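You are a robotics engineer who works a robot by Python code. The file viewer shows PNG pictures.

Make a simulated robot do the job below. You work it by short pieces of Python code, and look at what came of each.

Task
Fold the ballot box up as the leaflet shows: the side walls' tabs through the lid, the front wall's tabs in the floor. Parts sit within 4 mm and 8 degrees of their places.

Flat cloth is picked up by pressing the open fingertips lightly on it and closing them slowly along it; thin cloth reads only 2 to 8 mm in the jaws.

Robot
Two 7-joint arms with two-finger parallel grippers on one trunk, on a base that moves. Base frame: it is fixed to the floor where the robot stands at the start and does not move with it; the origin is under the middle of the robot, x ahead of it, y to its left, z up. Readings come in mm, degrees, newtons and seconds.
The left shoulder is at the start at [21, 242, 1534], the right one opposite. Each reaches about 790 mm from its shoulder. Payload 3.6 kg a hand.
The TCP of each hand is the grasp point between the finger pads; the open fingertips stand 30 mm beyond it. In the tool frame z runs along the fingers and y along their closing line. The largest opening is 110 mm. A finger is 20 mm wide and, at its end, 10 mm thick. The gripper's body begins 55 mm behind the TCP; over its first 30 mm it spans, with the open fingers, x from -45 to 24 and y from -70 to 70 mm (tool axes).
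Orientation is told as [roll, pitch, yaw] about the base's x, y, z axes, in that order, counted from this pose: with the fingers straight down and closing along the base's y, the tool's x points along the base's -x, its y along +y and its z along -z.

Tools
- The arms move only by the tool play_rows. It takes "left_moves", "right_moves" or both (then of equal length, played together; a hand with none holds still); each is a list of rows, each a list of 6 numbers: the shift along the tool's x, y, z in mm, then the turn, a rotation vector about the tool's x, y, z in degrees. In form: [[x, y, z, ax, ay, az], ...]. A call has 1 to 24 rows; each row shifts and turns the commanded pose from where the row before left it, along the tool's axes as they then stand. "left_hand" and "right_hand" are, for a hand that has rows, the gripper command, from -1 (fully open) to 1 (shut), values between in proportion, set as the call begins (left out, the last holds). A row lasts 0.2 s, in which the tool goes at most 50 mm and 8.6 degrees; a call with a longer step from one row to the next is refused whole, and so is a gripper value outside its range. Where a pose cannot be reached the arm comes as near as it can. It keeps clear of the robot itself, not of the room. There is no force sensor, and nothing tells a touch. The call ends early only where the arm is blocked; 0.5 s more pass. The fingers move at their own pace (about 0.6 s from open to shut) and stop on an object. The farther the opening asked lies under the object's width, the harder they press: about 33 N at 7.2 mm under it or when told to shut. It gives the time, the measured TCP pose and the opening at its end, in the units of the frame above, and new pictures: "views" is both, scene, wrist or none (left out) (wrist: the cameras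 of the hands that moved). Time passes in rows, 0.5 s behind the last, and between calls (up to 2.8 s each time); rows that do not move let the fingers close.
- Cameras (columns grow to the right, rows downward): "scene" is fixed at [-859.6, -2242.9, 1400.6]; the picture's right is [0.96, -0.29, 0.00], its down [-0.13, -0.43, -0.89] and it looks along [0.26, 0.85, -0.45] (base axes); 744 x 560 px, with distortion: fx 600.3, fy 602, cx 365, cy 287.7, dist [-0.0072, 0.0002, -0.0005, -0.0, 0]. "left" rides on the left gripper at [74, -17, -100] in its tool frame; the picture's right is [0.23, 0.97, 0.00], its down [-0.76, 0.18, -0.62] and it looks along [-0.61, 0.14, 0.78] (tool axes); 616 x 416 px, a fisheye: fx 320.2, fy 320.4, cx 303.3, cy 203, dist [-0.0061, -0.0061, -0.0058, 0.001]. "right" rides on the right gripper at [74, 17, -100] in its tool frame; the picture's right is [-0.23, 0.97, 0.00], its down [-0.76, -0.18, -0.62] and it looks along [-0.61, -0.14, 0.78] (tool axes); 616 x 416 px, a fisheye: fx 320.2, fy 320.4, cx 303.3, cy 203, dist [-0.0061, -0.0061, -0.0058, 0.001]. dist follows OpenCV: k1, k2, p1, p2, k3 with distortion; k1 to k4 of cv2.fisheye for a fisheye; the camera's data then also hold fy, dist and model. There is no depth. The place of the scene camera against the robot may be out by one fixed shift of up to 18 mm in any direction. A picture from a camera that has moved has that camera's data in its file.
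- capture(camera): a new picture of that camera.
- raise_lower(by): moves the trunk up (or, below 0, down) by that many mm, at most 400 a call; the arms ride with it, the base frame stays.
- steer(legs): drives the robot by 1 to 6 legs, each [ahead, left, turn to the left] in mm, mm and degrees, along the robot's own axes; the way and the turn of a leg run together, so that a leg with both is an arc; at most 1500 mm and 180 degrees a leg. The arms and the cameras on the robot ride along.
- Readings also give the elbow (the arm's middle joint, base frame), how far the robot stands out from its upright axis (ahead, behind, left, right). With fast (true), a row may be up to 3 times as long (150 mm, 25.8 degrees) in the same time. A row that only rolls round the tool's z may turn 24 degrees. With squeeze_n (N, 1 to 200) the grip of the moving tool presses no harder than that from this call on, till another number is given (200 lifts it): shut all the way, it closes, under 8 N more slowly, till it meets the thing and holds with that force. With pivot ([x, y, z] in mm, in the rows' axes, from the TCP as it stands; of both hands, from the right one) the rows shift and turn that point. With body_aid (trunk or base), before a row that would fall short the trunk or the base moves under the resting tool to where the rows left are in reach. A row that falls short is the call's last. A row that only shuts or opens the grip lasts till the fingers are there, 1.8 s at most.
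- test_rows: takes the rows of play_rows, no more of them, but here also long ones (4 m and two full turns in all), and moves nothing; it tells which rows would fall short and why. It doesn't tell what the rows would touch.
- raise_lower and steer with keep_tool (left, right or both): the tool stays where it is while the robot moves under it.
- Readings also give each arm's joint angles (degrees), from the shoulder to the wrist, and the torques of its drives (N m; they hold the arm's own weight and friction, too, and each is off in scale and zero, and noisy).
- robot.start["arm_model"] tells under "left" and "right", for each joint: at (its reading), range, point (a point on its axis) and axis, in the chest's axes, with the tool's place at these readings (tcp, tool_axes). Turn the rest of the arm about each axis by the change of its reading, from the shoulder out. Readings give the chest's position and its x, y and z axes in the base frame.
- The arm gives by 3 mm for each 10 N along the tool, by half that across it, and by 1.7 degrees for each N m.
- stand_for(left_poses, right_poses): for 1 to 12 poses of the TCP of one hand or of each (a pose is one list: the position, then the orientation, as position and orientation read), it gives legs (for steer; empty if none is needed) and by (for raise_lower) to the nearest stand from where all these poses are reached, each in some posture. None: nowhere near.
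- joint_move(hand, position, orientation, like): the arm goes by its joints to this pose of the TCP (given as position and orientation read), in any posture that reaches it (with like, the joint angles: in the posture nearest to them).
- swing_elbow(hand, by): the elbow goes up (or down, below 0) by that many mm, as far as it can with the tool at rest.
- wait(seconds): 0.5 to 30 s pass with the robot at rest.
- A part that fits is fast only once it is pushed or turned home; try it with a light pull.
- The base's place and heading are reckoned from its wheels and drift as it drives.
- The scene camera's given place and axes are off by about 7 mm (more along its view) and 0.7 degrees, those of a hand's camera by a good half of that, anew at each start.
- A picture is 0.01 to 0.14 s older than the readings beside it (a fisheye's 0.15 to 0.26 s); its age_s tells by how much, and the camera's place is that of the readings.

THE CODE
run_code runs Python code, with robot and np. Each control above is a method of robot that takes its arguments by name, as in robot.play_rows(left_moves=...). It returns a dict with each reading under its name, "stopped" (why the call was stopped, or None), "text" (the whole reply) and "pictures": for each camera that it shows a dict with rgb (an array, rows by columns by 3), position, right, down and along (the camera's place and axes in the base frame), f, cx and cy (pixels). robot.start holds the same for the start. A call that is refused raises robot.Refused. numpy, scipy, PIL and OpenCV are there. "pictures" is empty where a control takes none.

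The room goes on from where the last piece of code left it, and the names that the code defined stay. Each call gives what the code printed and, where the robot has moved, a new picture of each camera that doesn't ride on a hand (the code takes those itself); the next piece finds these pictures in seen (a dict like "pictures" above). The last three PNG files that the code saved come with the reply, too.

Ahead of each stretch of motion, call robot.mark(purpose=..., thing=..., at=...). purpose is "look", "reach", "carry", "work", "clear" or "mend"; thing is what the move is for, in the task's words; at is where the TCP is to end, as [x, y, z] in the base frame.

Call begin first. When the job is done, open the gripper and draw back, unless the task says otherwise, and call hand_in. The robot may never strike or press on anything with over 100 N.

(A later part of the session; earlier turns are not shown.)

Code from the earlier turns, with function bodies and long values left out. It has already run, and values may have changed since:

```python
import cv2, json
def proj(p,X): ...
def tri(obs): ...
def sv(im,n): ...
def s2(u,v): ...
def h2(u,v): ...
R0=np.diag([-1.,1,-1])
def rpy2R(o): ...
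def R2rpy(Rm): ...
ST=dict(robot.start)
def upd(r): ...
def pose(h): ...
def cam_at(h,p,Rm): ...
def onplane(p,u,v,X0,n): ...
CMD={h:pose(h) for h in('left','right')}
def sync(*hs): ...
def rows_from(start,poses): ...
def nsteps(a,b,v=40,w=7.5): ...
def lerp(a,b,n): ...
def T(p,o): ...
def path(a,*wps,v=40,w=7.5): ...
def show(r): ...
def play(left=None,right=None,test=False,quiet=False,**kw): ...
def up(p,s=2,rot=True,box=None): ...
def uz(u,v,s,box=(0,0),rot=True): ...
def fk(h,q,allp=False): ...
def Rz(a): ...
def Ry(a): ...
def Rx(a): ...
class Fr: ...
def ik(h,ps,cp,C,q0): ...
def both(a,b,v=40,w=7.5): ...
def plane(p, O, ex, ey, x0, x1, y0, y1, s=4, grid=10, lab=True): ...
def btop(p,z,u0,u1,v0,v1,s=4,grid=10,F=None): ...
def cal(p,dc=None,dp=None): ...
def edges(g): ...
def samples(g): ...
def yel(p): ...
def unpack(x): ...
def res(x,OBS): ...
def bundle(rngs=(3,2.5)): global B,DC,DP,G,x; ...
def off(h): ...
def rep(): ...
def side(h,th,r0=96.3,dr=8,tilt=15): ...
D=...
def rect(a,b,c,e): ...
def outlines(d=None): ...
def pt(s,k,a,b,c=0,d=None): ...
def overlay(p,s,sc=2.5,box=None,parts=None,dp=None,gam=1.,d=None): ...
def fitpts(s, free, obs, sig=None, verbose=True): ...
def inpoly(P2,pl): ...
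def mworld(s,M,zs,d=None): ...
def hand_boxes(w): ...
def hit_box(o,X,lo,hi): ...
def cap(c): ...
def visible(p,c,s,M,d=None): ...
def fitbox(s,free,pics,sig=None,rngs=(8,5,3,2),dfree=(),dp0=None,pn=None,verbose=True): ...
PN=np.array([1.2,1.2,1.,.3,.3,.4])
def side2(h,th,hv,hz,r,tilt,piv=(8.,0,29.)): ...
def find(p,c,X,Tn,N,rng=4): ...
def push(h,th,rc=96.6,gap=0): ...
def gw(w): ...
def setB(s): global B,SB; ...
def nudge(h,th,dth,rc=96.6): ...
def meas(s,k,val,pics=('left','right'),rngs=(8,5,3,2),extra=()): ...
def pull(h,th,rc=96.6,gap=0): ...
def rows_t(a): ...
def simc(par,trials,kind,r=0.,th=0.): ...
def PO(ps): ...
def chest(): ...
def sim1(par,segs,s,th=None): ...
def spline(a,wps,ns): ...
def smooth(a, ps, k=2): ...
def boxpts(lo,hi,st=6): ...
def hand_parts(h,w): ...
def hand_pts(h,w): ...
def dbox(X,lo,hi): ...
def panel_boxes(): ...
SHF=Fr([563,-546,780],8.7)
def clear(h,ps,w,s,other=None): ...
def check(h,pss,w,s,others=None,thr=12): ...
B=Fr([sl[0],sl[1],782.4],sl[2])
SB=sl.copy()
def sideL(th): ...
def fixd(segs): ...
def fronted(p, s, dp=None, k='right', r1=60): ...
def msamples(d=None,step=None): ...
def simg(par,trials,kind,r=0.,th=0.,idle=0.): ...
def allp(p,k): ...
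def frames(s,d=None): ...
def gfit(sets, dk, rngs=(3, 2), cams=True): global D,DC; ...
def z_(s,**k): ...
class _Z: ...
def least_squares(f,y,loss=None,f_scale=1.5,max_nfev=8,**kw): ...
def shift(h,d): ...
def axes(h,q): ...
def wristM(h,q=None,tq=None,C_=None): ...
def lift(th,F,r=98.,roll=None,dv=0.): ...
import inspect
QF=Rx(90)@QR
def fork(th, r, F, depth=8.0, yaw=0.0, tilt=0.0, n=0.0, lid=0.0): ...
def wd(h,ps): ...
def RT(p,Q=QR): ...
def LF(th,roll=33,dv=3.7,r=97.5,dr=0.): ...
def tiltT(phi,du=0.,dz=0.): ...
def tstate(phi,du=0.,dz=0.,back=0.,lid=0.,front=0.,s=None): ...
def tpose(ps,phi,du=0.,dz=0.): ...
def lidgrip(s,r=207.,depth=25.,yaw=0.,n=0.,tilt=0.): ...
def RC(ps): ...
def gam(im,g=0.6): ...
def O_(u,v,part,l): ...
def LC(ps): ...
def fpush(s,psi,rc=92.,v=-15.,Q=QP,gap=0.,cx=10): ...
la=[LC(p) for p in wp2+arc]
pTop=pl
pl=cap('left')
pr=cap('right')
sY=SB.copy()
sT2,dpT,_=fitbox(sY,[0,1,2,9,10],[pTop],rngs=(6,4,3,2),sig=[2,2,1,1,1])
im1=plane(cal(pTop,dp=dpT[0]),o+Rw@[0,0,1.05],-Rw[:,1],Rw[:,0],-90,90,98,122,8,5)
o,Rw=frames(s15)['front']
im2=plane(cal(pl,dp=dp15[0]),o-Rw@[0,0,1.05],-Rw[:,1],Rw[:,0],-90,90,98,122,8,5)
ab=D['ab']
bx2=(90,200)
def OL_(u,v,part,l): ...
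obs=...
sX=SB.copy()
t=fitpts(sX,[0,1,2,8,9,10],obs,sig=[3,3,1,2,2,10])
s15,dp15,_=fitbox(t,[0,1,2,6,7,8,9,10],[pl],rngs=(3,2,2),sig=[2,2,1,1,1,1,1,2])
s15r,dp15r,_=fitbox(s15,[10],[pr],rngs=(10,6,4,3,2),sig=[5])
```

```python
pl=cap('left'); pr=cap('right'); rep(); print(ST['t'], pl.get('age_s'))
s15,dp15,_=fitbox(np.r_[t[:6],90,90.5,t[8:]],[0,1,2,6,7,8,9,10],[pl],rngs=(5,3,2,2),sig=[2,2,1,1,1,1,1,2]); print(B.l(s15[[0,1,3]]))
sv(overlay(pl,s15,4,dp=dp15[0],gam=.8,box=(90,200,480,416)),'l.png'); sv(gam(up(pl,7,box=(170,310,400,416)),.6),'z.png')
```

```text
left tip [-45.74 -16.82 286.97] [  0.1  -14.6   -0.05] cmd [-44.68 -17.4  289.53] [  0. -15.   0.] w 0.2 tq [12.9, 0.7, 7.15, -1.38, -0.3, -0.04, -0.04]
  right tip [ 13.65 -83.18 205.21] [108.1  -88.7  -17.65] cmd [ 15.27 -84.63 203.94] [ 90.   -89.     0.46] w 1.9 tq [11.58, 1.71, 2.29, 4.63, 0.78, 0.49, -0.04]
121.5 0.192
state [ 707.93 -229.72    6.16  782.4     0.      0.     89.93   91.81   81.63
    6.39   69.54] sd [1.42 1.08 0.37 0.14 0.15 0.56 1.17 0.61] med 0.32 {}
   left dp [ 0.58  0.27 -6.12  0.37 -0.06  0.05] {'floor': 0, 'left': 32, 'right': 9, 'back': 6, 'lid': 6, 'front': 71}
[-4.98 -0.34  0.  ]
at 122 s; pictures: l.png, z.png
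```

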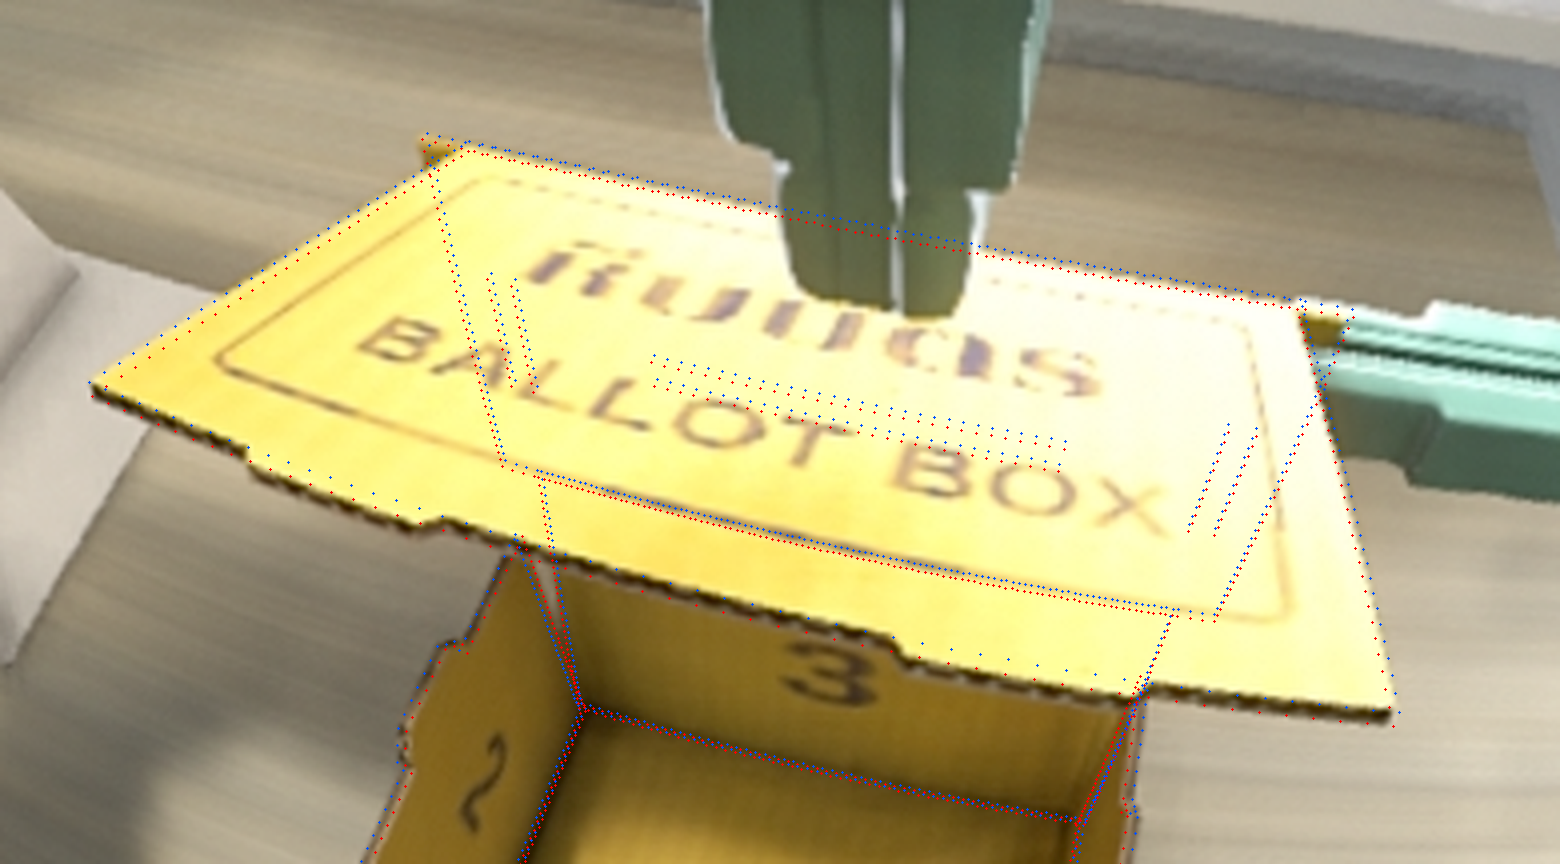

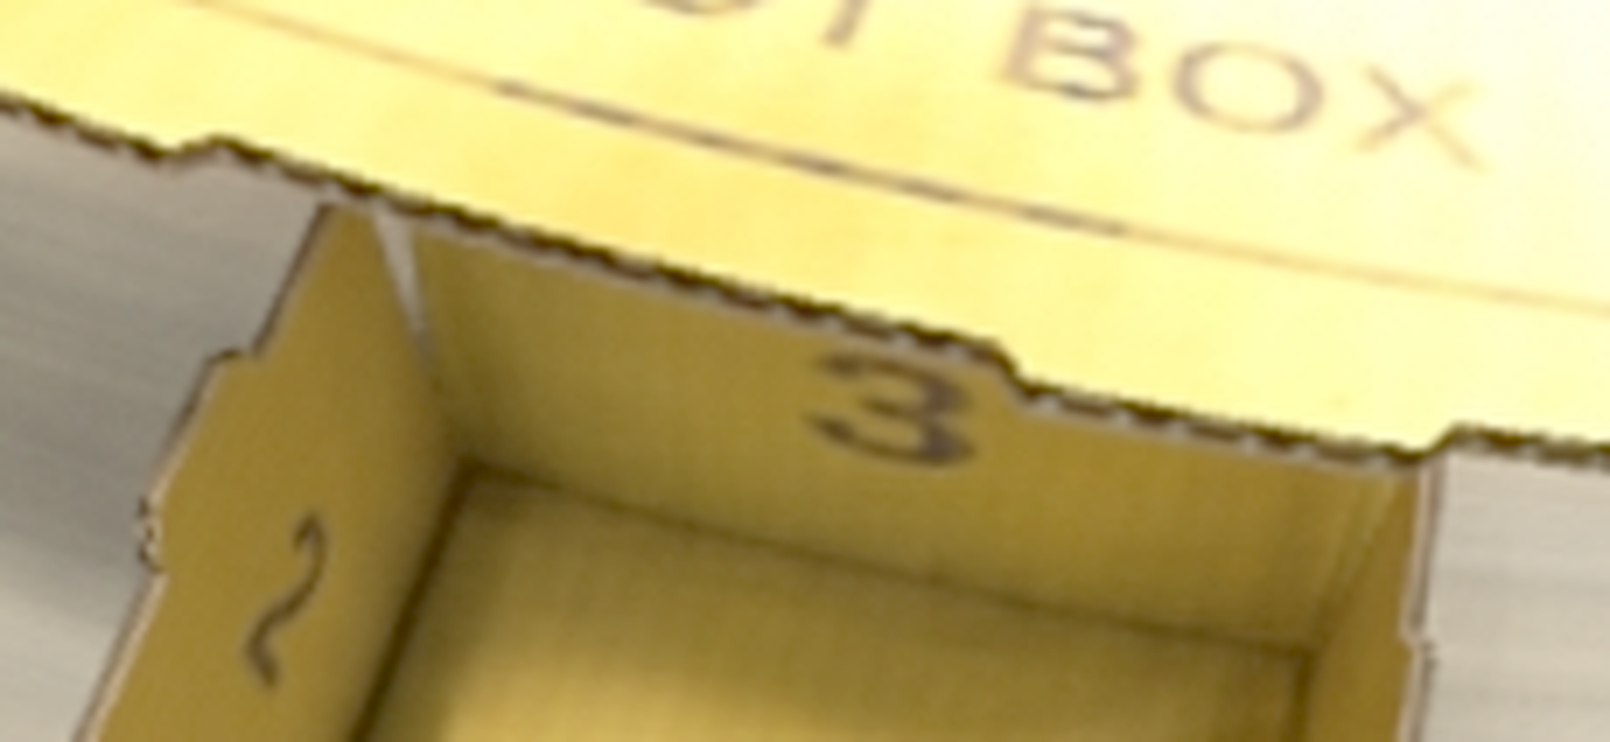

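```python
src=inspect.getsource(fitbox).replace('def fitbox(','def fitbox2(').replace('verbose=True):','verbose=True,parts=None):').replace("idx=np.where(ok)[0]","ok=ok&np.isin(M[:,0].astype(int),[PARTS.index(k) for k in parts]); idx=np.where(ok)[0]")
exec(src); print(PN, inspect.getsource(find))
s16,dp16,_=fitbox2(np.r_[s15[:6],90,90.6,s15[8:]],[0,1,2,6,7],[pl],rngs=(4,3,2,2),sig=[3,2,.5,1,1],parts=['floor','left','right','back']); print(B.l(s16[[0,1,3]]))
F6=Fr([s16[0],s16[1],782.4],s16[2]); c=cal(pl,dp=dp16[0])
ims=[]
for z,(u0,u1) in((122.2,(-80,-25)),(109.5,(-60,-5)),(0,(-40,15))):
    ims.append(np.hstack([gam(plane(c,F6.w([0,0,z]),-F6.R[:,1],F6.R[:,0],a,a+40,u0,u1,8,5),.7) for a in(-100,60)]))
sv(np.hstack(ims),'t.png')
```

```text
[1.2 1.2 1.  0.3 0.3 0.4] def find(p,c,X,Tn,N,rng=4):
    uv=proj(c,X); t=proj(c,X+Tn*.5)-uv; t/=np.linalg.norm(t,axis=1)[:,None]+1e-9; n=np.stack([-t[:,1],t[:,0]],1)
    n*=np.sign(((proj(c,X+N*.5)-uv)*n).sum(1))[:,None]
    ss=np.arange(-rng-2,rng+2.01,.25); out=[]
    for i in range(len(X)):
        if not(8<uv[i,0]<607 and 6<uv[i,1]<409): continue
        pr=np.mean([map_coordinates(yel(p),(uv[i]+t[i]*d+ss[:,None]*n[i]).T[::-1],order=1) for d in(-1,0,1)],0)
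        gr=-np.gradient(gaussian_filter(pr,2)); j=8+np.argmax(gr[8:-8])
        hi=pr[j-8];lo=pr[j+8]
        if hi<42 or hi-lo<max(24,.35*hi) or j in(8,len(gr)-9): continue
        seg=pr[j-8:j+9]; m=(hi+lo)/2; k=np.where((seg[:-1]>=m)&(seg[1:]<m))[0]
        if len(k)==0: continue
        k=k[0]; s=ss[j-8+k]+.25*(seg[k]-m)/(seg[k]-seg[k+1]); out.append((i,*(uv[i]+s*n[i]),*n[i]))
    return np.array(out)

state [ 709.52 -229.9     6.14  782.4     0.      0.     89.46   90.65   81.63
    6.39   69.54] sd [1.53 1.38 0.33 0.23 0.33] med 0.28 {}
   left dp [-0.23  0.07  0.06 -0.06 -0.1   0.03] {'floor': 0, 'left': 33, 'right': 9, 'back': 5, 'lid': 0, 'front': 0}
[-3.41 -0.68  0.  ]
at 122 s; pictures: t.png
```

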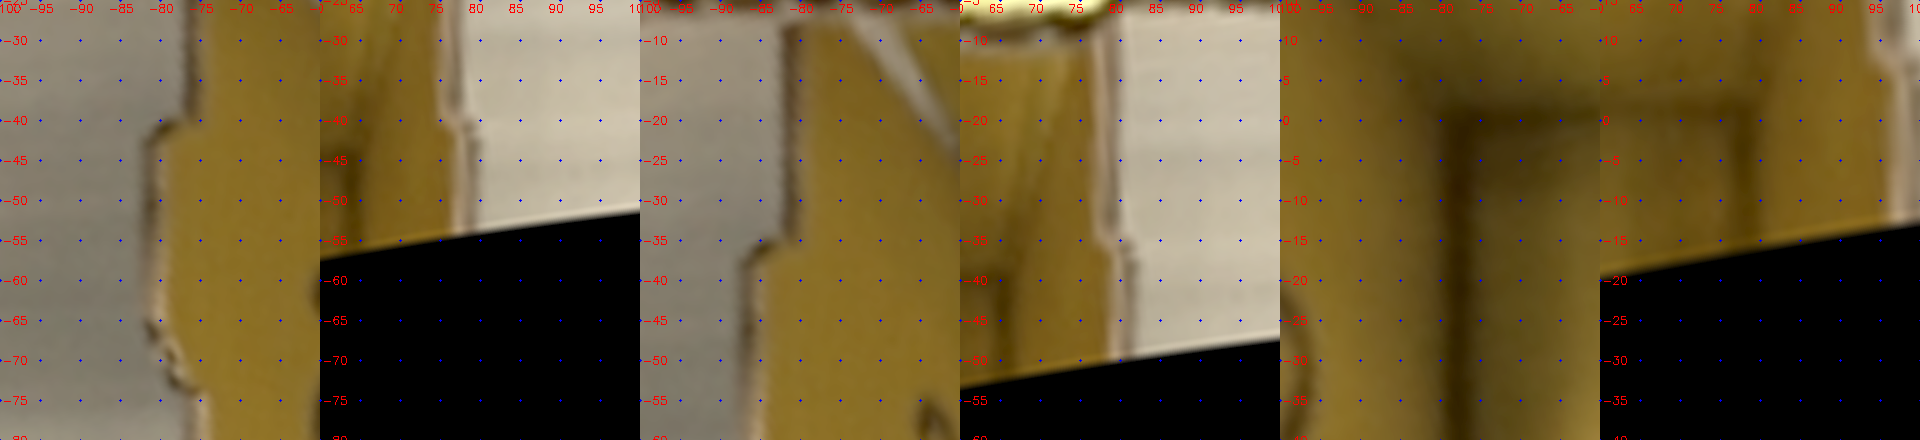

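```python
sC=s16.copy(); sC[:3]=709.5,-229.6,6.1; sC[6:11]=89.6,90.6,82.3,6.4,68.5; setB(sC); rep()
o,Rl=frames(SB)['lid']; p_,Q_=pose('right'); print('tip in lid (reading)',Rl.T@(p_+30*Q_[:,2]-o), R2rpy(Rl.T@Q_@(Ry(90)@QF).T@R0))
p_,Q_=CMD['right']; print('tip in lid (cmd)',Rl.T@(p_+30*Q_[:,2]-o))
def st(back,lam,front=68.5): s=SB.copy(); s[8:11]=back,180-lam-back,front; return s
for pit,yw,v in[(-30,0,0),(-30,0,30),(-25,0,20),(-35,0,40),(-35,-15,40),(-40,-20,55)]:
    Q=Rz(yw)@Ry(pit)@R0
    a=fpush(st(90,3),62,85,v,Q,cx=-10); b=fpush(st(90,1.5),92,85,v,Q,cx=-10)
    print(pit,yw,v,B.inv(a)[0].round(),B.l(a[0]-190*a[1][:,2]).round(),{k:v for k,v in clear('left',b,0,st(90,1.5,92)).items() if v[0]<25})
    play([B.tip([-75,17,168],Ry(-5)@R0),B.tip([-150,v,130],Ry(pit*.7)@R0),a,b],None,test=True)
```

```text
left tip [-42.44 -16.18 286.97] [  0.1 -14.6  -0.4] cmd [-41.39 -16.77 289.53] [  0.   -15.    -0.35] w 0.2 tq [12.9, 0.7, 7.15, -1.38, -0.3, -0.04, -0.04]
  right tip [ 16.55 -82.9  205.21] [108.1 -88.7 -18. ] cmd [ 18.16 -84.36 203.94] [ 90.   -89.     0.11] w 1.9 tq [11.58, 1.71, 2.29, 4.63, 0.78, 0.49, -0.04]
tip in lid (reading) [ 93.5  -82.9    0.82] [ 0.1  -0.06 -0.4 ]
tip in lid (cmd) [ 92.27 -84.36  -0.82]
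-30 0 0 [-162.   -0.   41.] [-272.   -0.  232.] {'floor': (21.4, 'f-'), 'left': (24.6, 'body'), 'right': (23.4, 'body'), 'lid': (13.5, 'body'), 'front': (-0.0, 'f-'), 'shelf': (23.0, 'f-')}
left hand would fall short: row 2, 3 (row 2: the arm would meet the robot's body; short by 7.0 mm and 1.0 degrees; another posture of the arm reaches the last pose; with body_aid the robot looks for a place from which the rows are in reach)
-30 0 30 [-162.   30.   41.] [-272.   30.  232.] {'floor': (21.4, 'f-'), 'left': (19.1, 'body'), 'lid': (13.5, 'body'), 'front': (-0.0, 'f-'), 'shelf': (23.0, 'f-')}
left hand would fall short: row 2, 3 (row 2: the arm would meet the robot's body; short by 4.0 mm and 1.0 degrees; another posture of the arm reaches the last pose; with body_aid the robot looks for a place from which the rows are in reach)
-25 0 20 [-163.   20.   42.] [-256.   20.  241.] {'floor': (23.1, 'f+'), 'left': (14.8, 'body'), 'lid': (7.3, 'body'), 'front': (-0.0, 'f+'), 'shelf': (24.5, 'f+')}
left hand would fall short: row 3 (row 3: the arm would meet the robot's body; short by 91.0 mm and 8.0 degrees; another posture of the arm reaches the last pose; with body_aid the robot looks for a place from which the rows are in reach)
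-35 0 40 [-162.   40.   40.] [-288.   40.  221.] {'floor': (19.7, 'f+'), 'lid': (20.7, 'body'), 'front': (-0.0, 'f-'), 'shelf': (21.5, 'f+')}
left hand would fall short: row 2, 3 (row 2: the arm would meet the robot's body; short by 8.0 mm and 2.0 degrees; another posture of the arm reaches the last pose; with body_aid the robot looks for a place from which the rows are in reach)
-35 -15 40 [-162.   42.   40.] [-284.   75.  221.] {'floor': (19.2, 'f+'), 'left': (16.0, 'body'), 'lid': (8.2, 'body'), 'front': (-0.8, 'f+'), 'shelf': (21.5, 'f+')}
left hand would fall short: row 2, 3 (row 2: the arm would meet the robot's body; short by 8.0 mm and 2.0 degrees; another posture of the arm reaches the last pose; with body_aid the robot looks for a place from which the rows are in reach)
-40 -20 55 [-161.   58.   40.] [-294.  106.  208.] {'floor': (17.7, 'f+'), 'left': (11.3, 'F+'), 'lid': (15.9, 'body'), 'front': (-0.8, 'f+'), 'shelf': (20.1, 'f+')}
left hand would fall short: row 2, 3, 4 (row 2: joint 4 at its end (1 is at the shoulder); short by 10.0 mm and 2.0 degrees; another posture of the arm reaches the last pose; with body_aid the robot looks for a place from which the rows are in reach)
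at 122 s; pictures: scene
```

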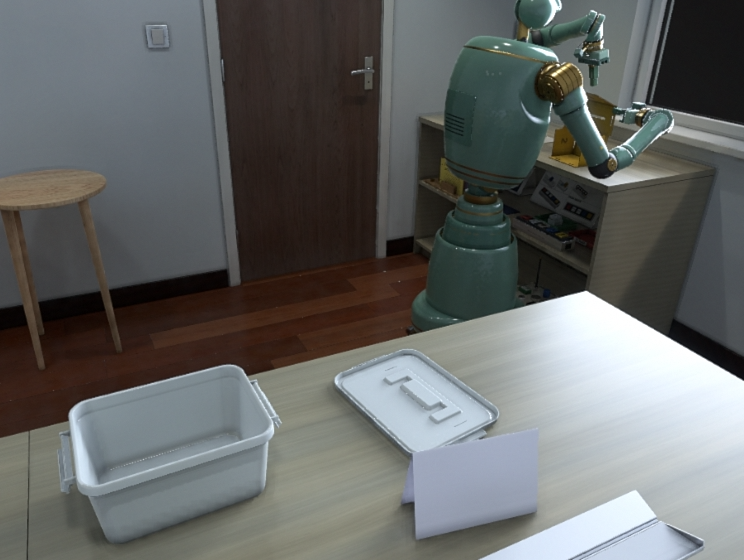

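```python
o0,Rl0=frames(SB)['lid']; pc,Qc=CMD['right']; tipc=pc+30*Qc[:,2]; TL=np.array([93.7,-82.9,0.]); off0=tipc-(o0+Rl0@TL); QRL=Rl0.T@Qc; print(B.R.T@off0)
def rlid(s,dz=0.,off=None):
    o,Rl=frames(s)['lid']; Q=Rl@QRL; return (o+Rl@TL+(off0 if off is None else off)+[0,0,dz]-30*Q[:,2],Q)
LAM=[88.5,82.5,74.5,66.2,57.9,49.6,41.5,34,27.3,21.7,17.5,15.5]
S5=np.array([st(np.interp(l,[20,30,62,72],[89.6,89.2,83,82.3]),l) for l in LAM])
ra=[rlid(s,dz=np.interp(l,[40,80],[1.2,0])) for s,l in zip(S5,LAM)]
zz=[287,287,286,284,279,270,256,238,217,197,181,174]; ff=(287-np.array(zz))/113.
lt=[B.tip([-42-33*f,-16+31*f,z],Ry(-15+10*f)@R0) for z,f in zip(zz,ff)]
check('left',lt,0,S5,('right',ra,2),thr=25)
check('right',ra,3,S5,thr=0.2); print({k:v for k,v in clear('right',ra[-1],3,S5[-1]).items() if v[0]<40})
OLv=np.array([-.5,.5,-2.5]); la=[LC(p) for p in lt]
r2=[rlid(st(90,l),1.2) for l in(10,5,2,0)]
l2=[B.tip([-125,10,160],Ry(-7)@R0),B.tip([-160,5,110],Ry(-9)@R0),fpush(st(90,3),60,88,0,Ry(-10)@R0,cx=-10),fpush(st(90,3),75,88,0,Ry(-18)@R0,cx=-10),fpush(st(90,1.5),92,88,0,Ry(-27)@R0,cx=-10)]
play(la+l2,ra+r2,test=True)
cp,C=chest(); q=np.array(ST['right_joint angles'])
for ps in ra[1::3]+r2[-1:]:
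    q,e,pp=ik('right',ps,cp,C,q); print(q.round(),round(e,1),'elbow',B.l(pp[3]).round(),'wrist',B.l(pp[5]).round())
print(SHF.l(B.w([0,0,0])))
```

```text
[ 0.78 -1.46 -1.45]
right 0 [ 14. -84. 204.] {'lid': (-0.4, 'f+')}
right 1 [  4. -84. 203.] {'lid': (-0.2, 'f+')}
right 2 [ -9. -84. 201.] {'lid': (-0.0, 'f+')}
right 3 [-23. -84. 197.] {'lid': (0.1, 'f+')}
right 4 [-37. -84. 191.] {'lid': (0.1, 'f+')}
right 5 [-51. -84. 183.] {'lid': (0.1, 'f+')}
right 6 [-63. -84. 174.] {'lid': (0.1, 'f+')}
{'right': (12.0, 'f+'), 'lid': (0.4, 'f-'), 'front': (6.4, 'f+')}
every row is in reach
[  36.   14.   -4.   98.  134. -100.  -36.] 0.0 elbow [-256. -332.   79.] wrist [   4. -304.  203.]
[  28.    9.    1.  107.  133. -106.  -55.] 0.0 elbow [-293. -312.   57.] wrist [ -36. -304.  191.]
[  20.    4.    6.  113.  133. -114.  -77.] 0.0 elbow [-334. -286.   41.] wrist [ -74. -304.  165.]
[  16.   -0.    9.  113.  134. -121.  -94.] 0.0 elbow [-354. -265.   36.] wrist [ -88. -304.  141.]
[  14.   -5.   13.  110.  135. -128. -112.] 0.0 elbow [-365. -243.   35.] wrist [ -93. -304.  113.]
[192.67 290.6    2.4 ]
at 122 s; pictures: scene
```

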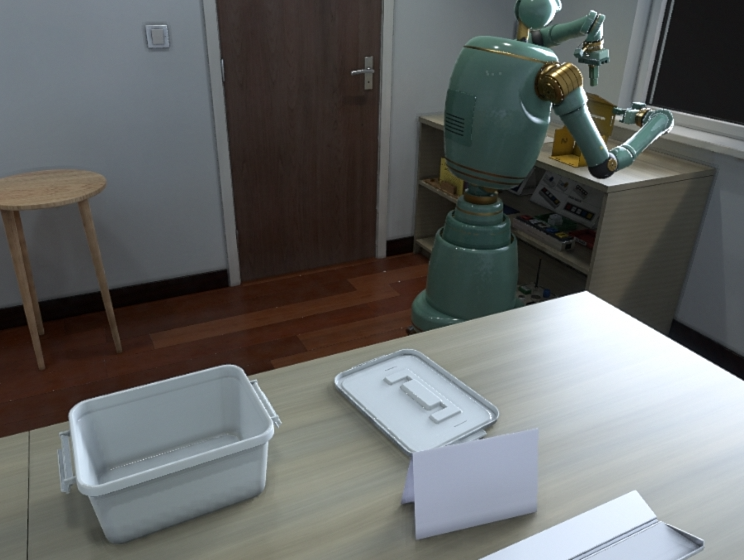

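```python
robot.mark(purpose='work',thing='lid',at=ra[-1][0].round().tolist())
r=play(la,ra,quiet=True); rep(); print(ST['t'],B.l(np.array(ST['right_elbow'])).round())
pl=cap('left'); pr=cap('right'); sX=S5[-1]
sv(overlay(pl,sX,3,gam=.8),'l.png'); sv(overlay(pr,sX,3,gam=.7),'r.png'); sv(up(pl,3),'l2.png')
```

```text
left tip [-74.67  15.62 174.92] [ 0.2 -5.2 -0. ] cmd [-74.5  14.5 176.5] [ 0. -5. -0.] w 0.2 tq [13.94, -0.88, 7.55, -0.39, -0.08, 0.0, -0.09]
  right tip [-90.3  -84.97 138.25] [ -90.3  -15.4 -179.6] cmd [-88.71 -84.36 137.53] [-89.89 -15.2  180.  ] w 1.9 tq [6.9, 1.43, -0.06, 4.85, 0.56, 0.32, 0.05]
124.7 [-359. -266.   36.]
at 125 s; pictures: scene, l.png, r.png, l2.png
```

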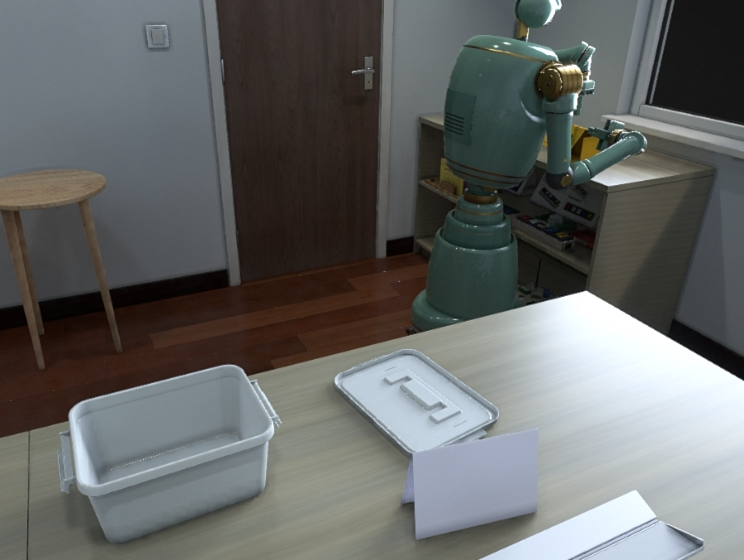

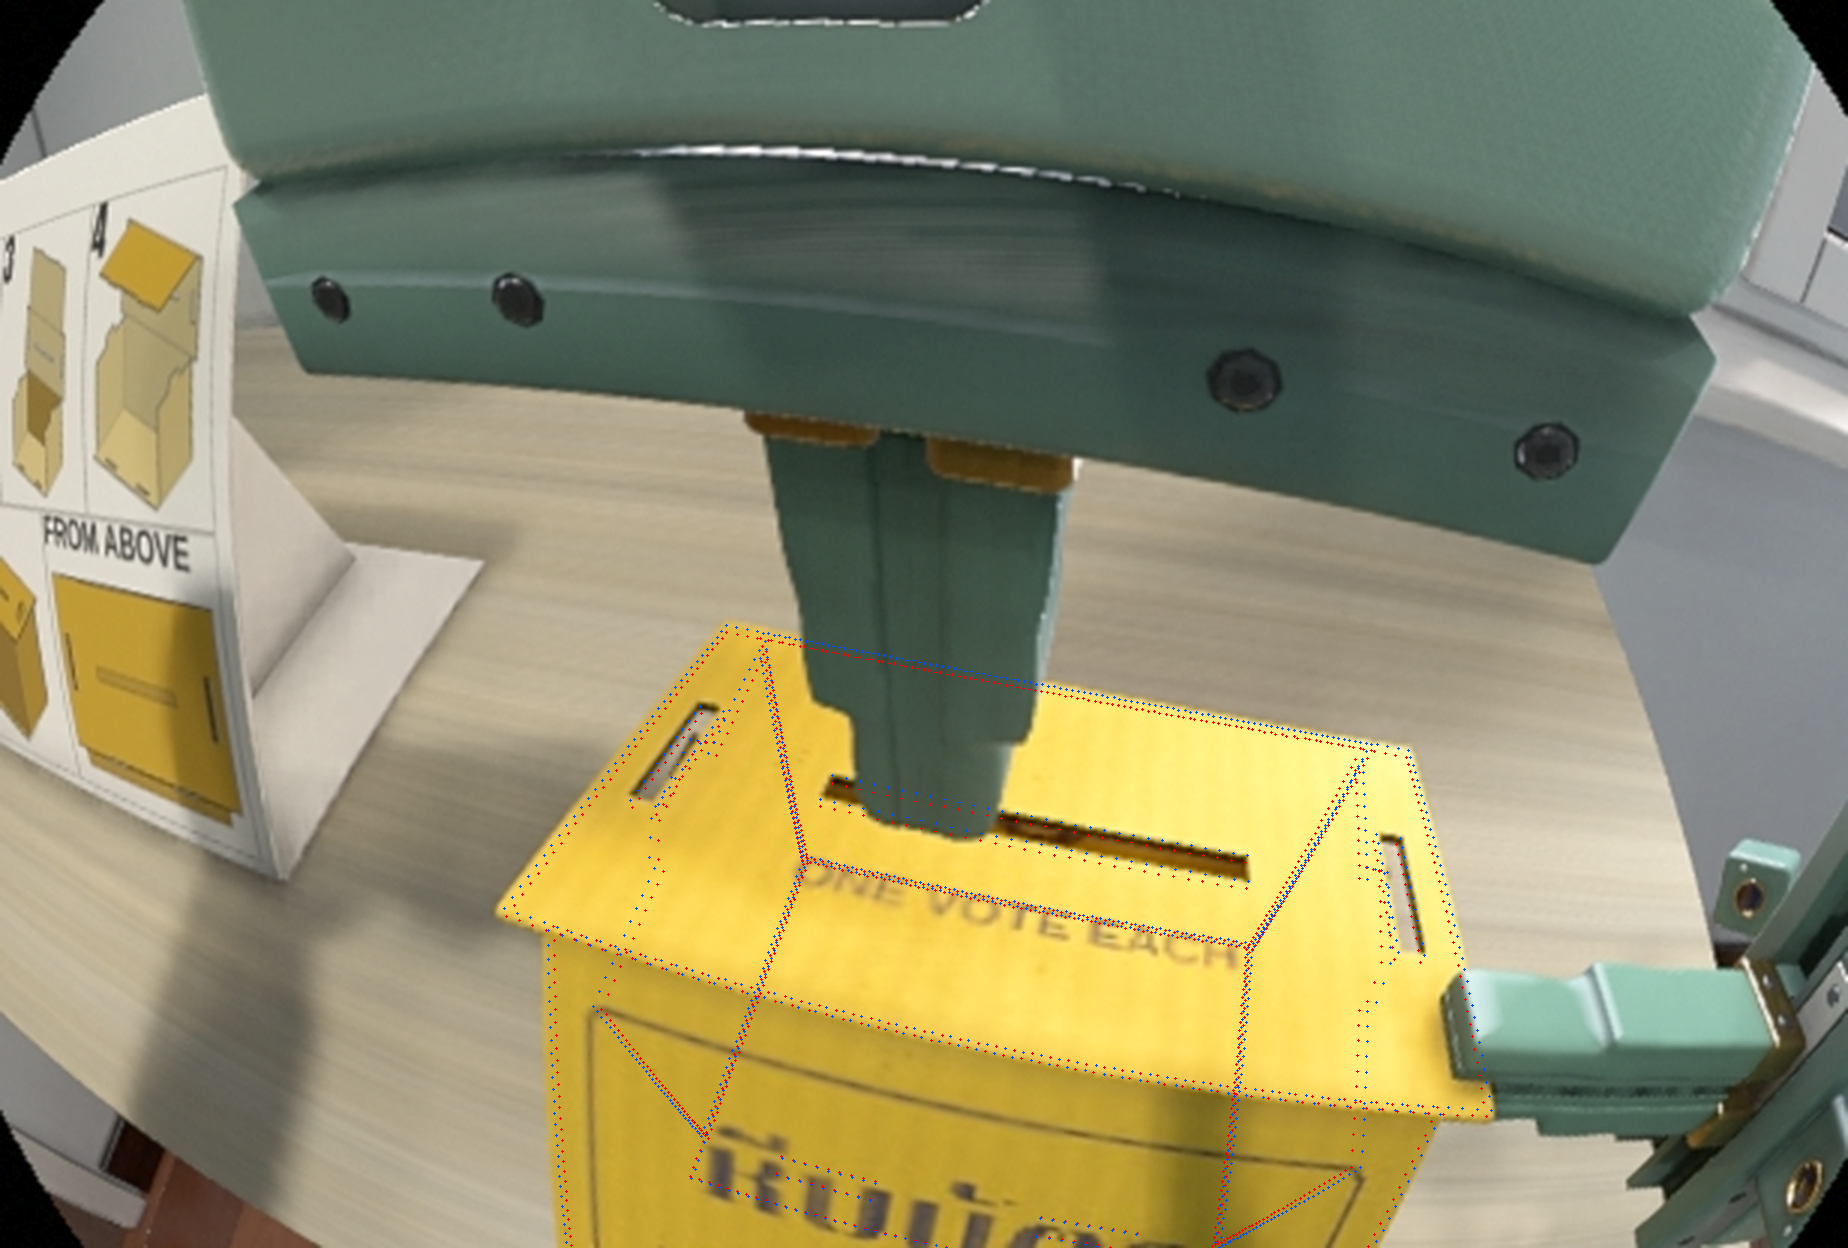

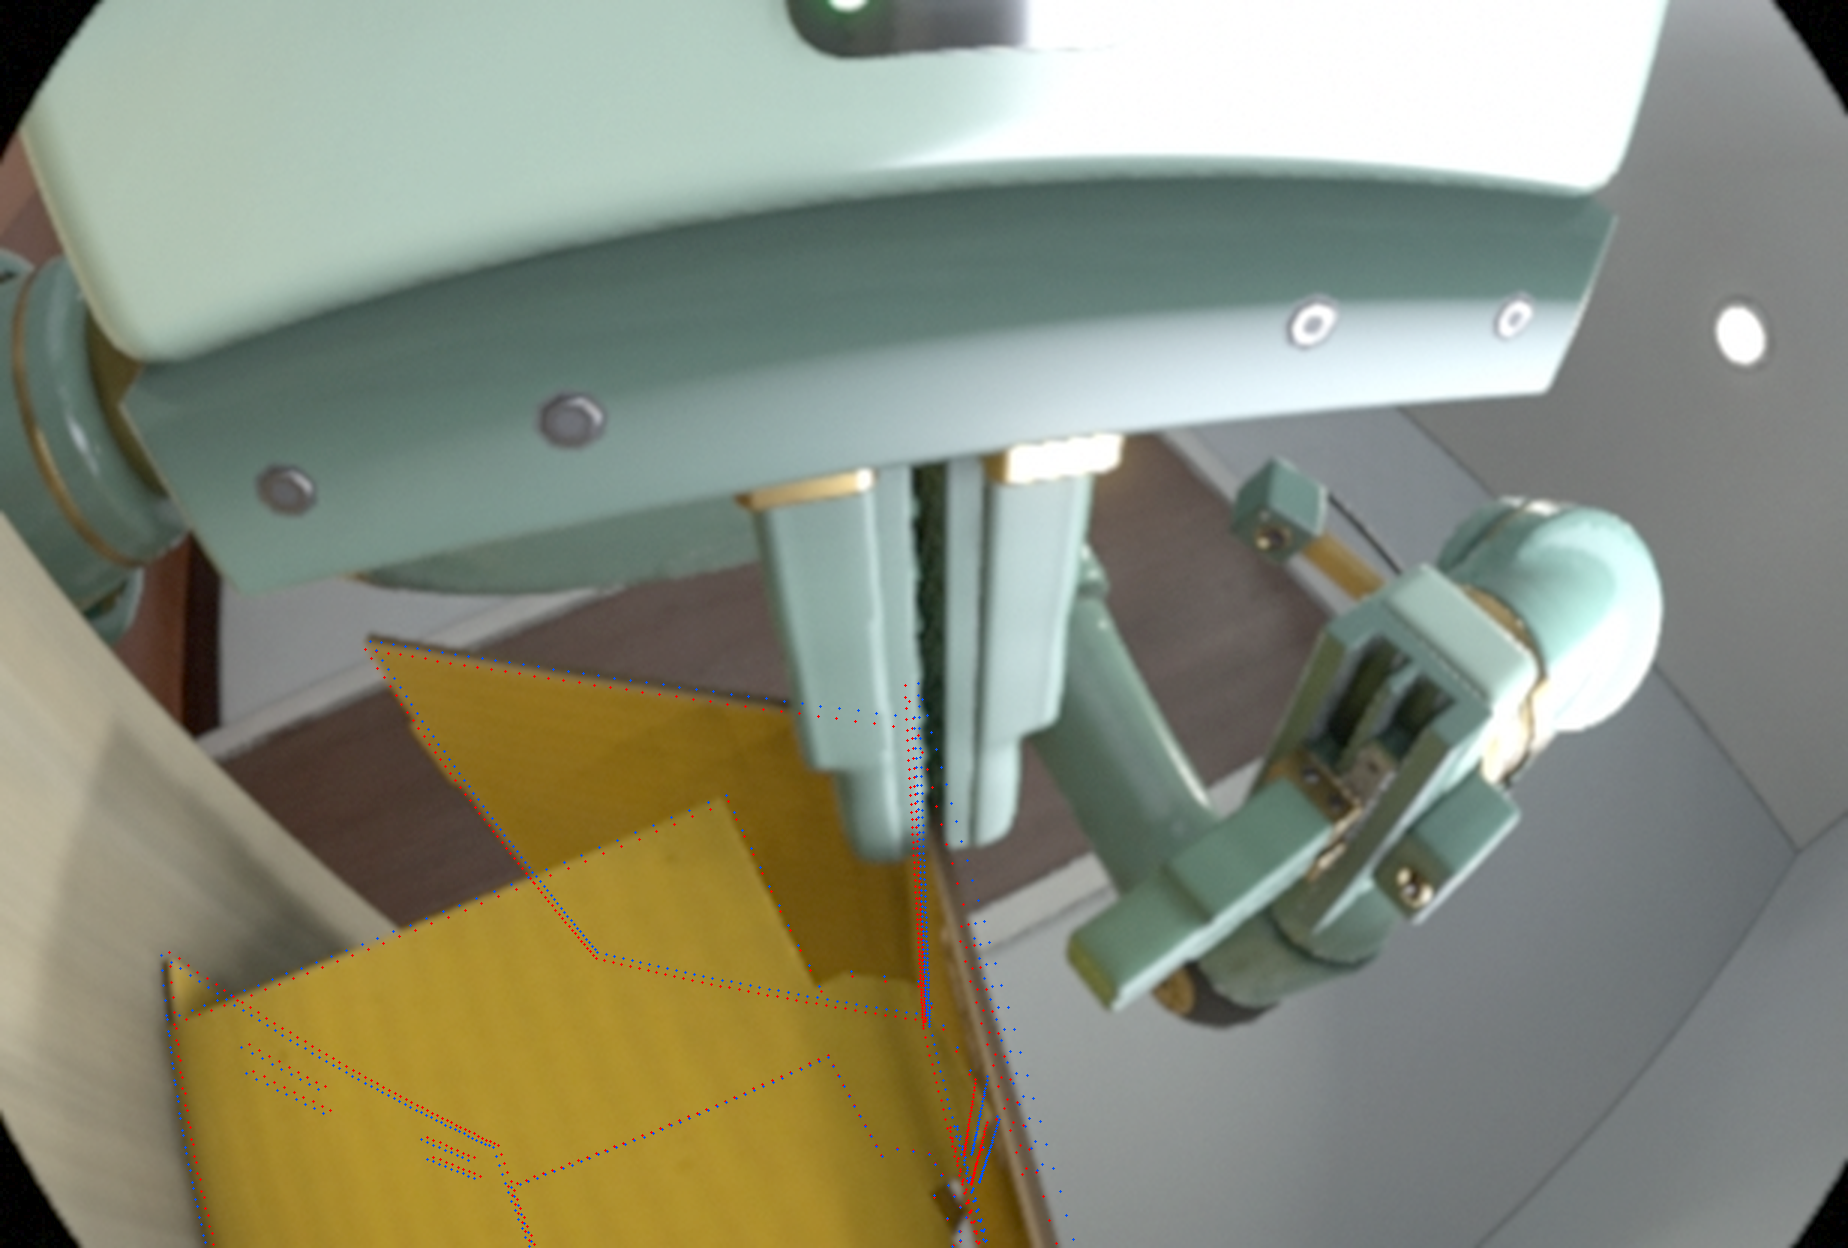

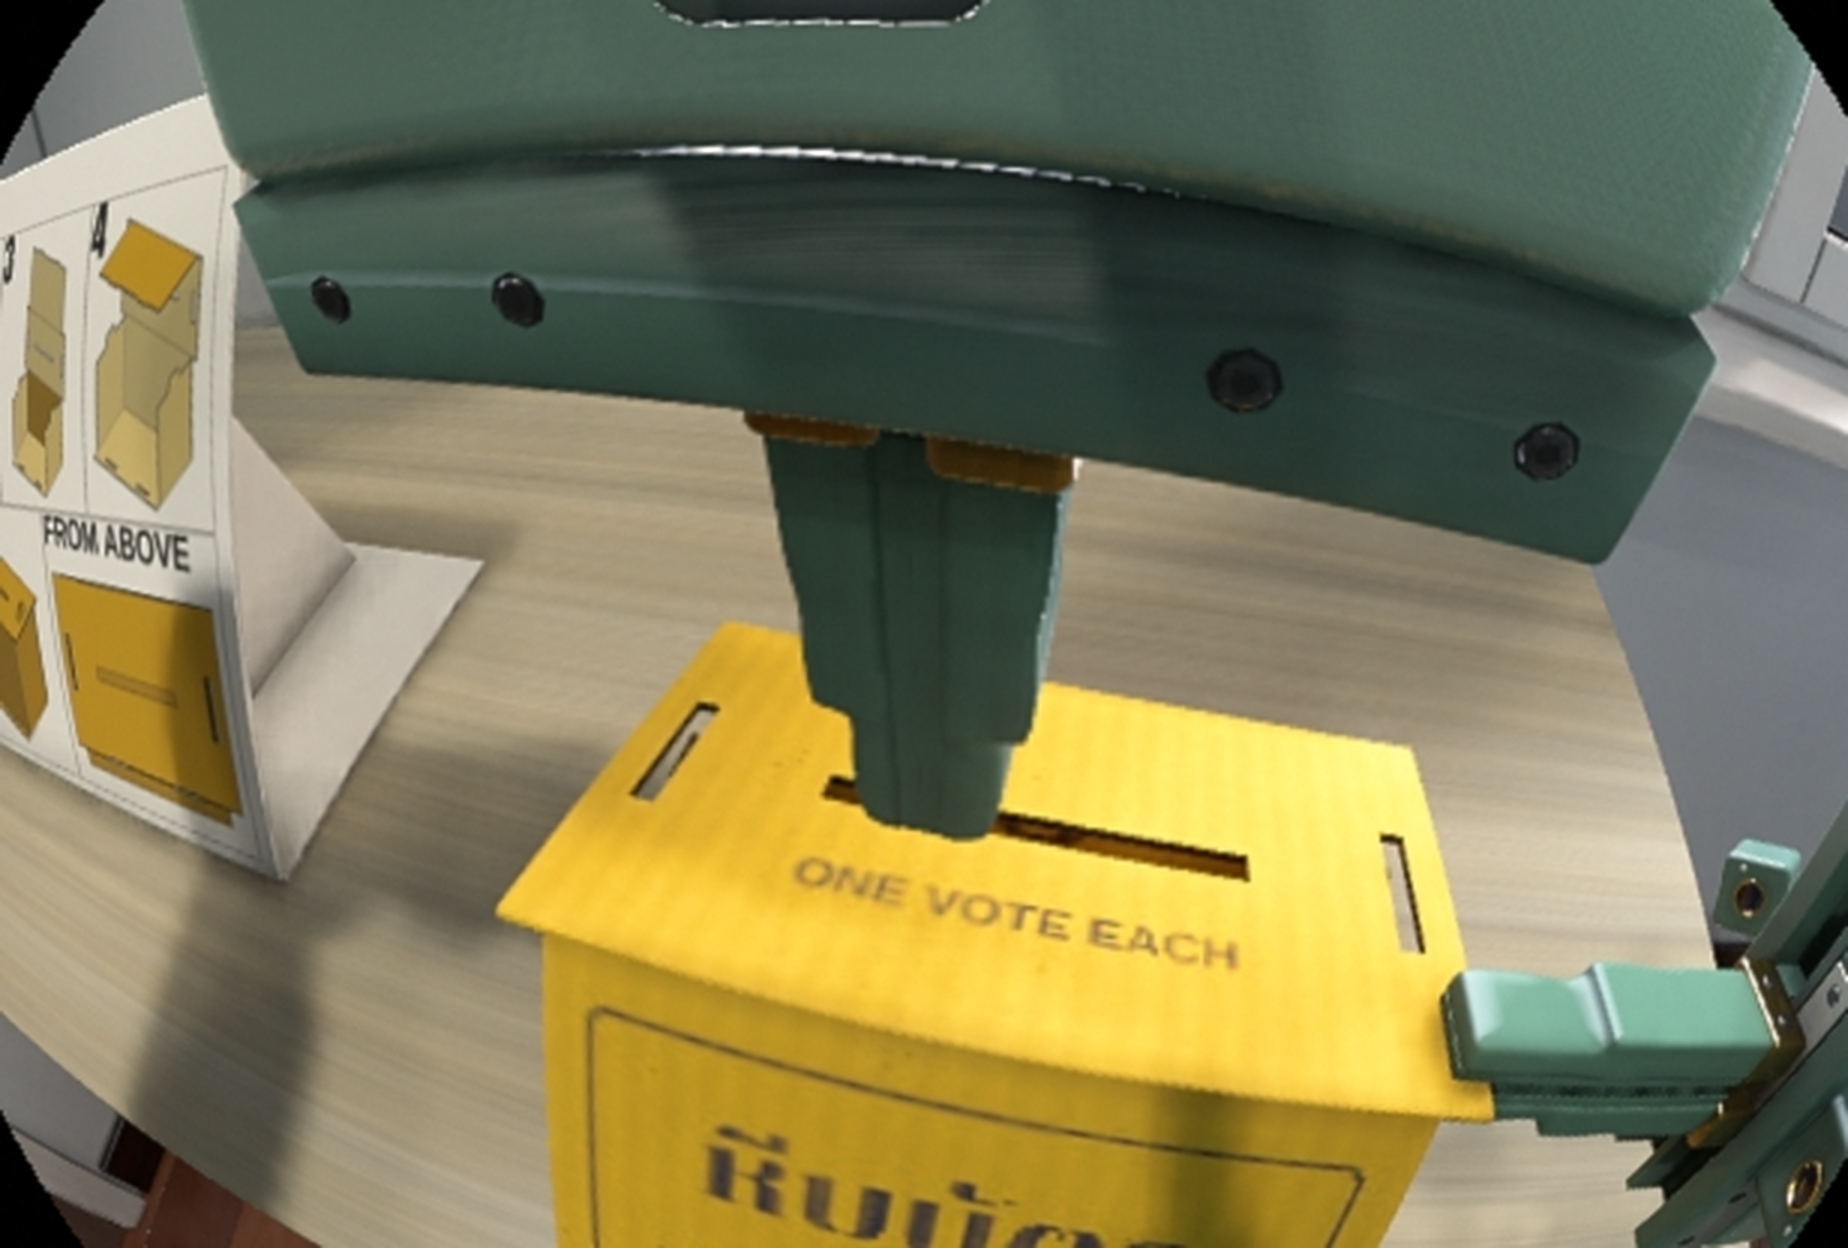

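```python
s17,dp17,_=fitbox2(sX,[0,1,2,9],[pl],rngs=(4,3,2,2),sig=[2,2,.5,1],parts=['lid'])
c=cal(pl,dp=dp17[0]); o,Rl=frames(s17)['lid']
def zoomslot(p,c,s,sg,sc=16,walls=(89,90,91)):
    o,Rl=frames(s)['lid']; ctr=proj(c,o+Rl@[54,sg*79.6,-1.05]); cu,cv=615-ctr[0],415-ctr[1]; bx=(int(cu)-24,int(cv)-28,int(cu)+24,int(cv)+28)
    im=gam(up(p,sc,box=bx),.8).copy(); im0=im.copy()
    def dot(X,col):
        for u,v in (np.array([615,415])-proj(c,X)-bx[:2]+.5)*sc-.5: cv2.circle(im,(int(round(u)),int(round(v))),2,col,-1)
    for z,col in((-1.05,(0,80,255)),(1.05,(0,200,255))):
        for dv in(-2.96,2.96): dot(o+np.c_[np.linspace(36.2,72.2,14),np.full(14,sg*79.6+dv),np.full(14,z)]@Rl.T,col)
    k='left' if sg>0 else 'right'
    for w,col in zip(walls,[(255,0,0),(0,255,0),(255,0,255)]):
        t=s.copy(); t[6 if sg>0 else 7]=w; ow,Rw=frames(t)[k]
        dot(ow+np.c_[np.linspace(-65.5,-42.9,9),np.full(9,sg*D['ht']),np.full(9,-1.05)]@Rw.T,col)
    return np.hstack([im0,im])
sv(zoomslot(pl,c,s17,1),'a.png'); sv(zoomslot(pl,c,s17,-1),'b.png')
s17r,dp17r,_=fitbox2(s17,[0,1,2,7,10],[pr],rngs=(4,3,2,2),sig=[2,2,.5,1,2],parts=['right','front','floor'])
sv(overlay(pr,s17r,7,box=(230,250,380,416),dp=dp17r[0],gam=.7),'r.png')
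```

```text
state [ 708.71 -229.73    5.84  782.4     0.      0.     89.6    90.6    89.6
   75.12   68.5 ] sd [1.1  1.1  0.33 0.31] med 0.16 {}
   left dp [ 0.27  0.05 -1.96 -0.06  0.08  0.17] {'floor': 0, 'left': 0, 'right': 0, 'back': 0, 'lid': 127, 'front': 0}
state [ 708.56 -228.66    6.53  782.4     0.      0.     89.6    90.62   89.6
   75.12   67.2 ] sd [1.25 1.2  0.43 0.22 0.17] med 0.13 {}
   right dp [ 0.05 -0.36  0.19  0.01  0.55 -0.56] {'floor': 8, 'left': 0, 'right': 25, 'back': 0, 'lid': 0, 'front': 53}
at 125 s; pictures: a.png, b.png, r.png
```

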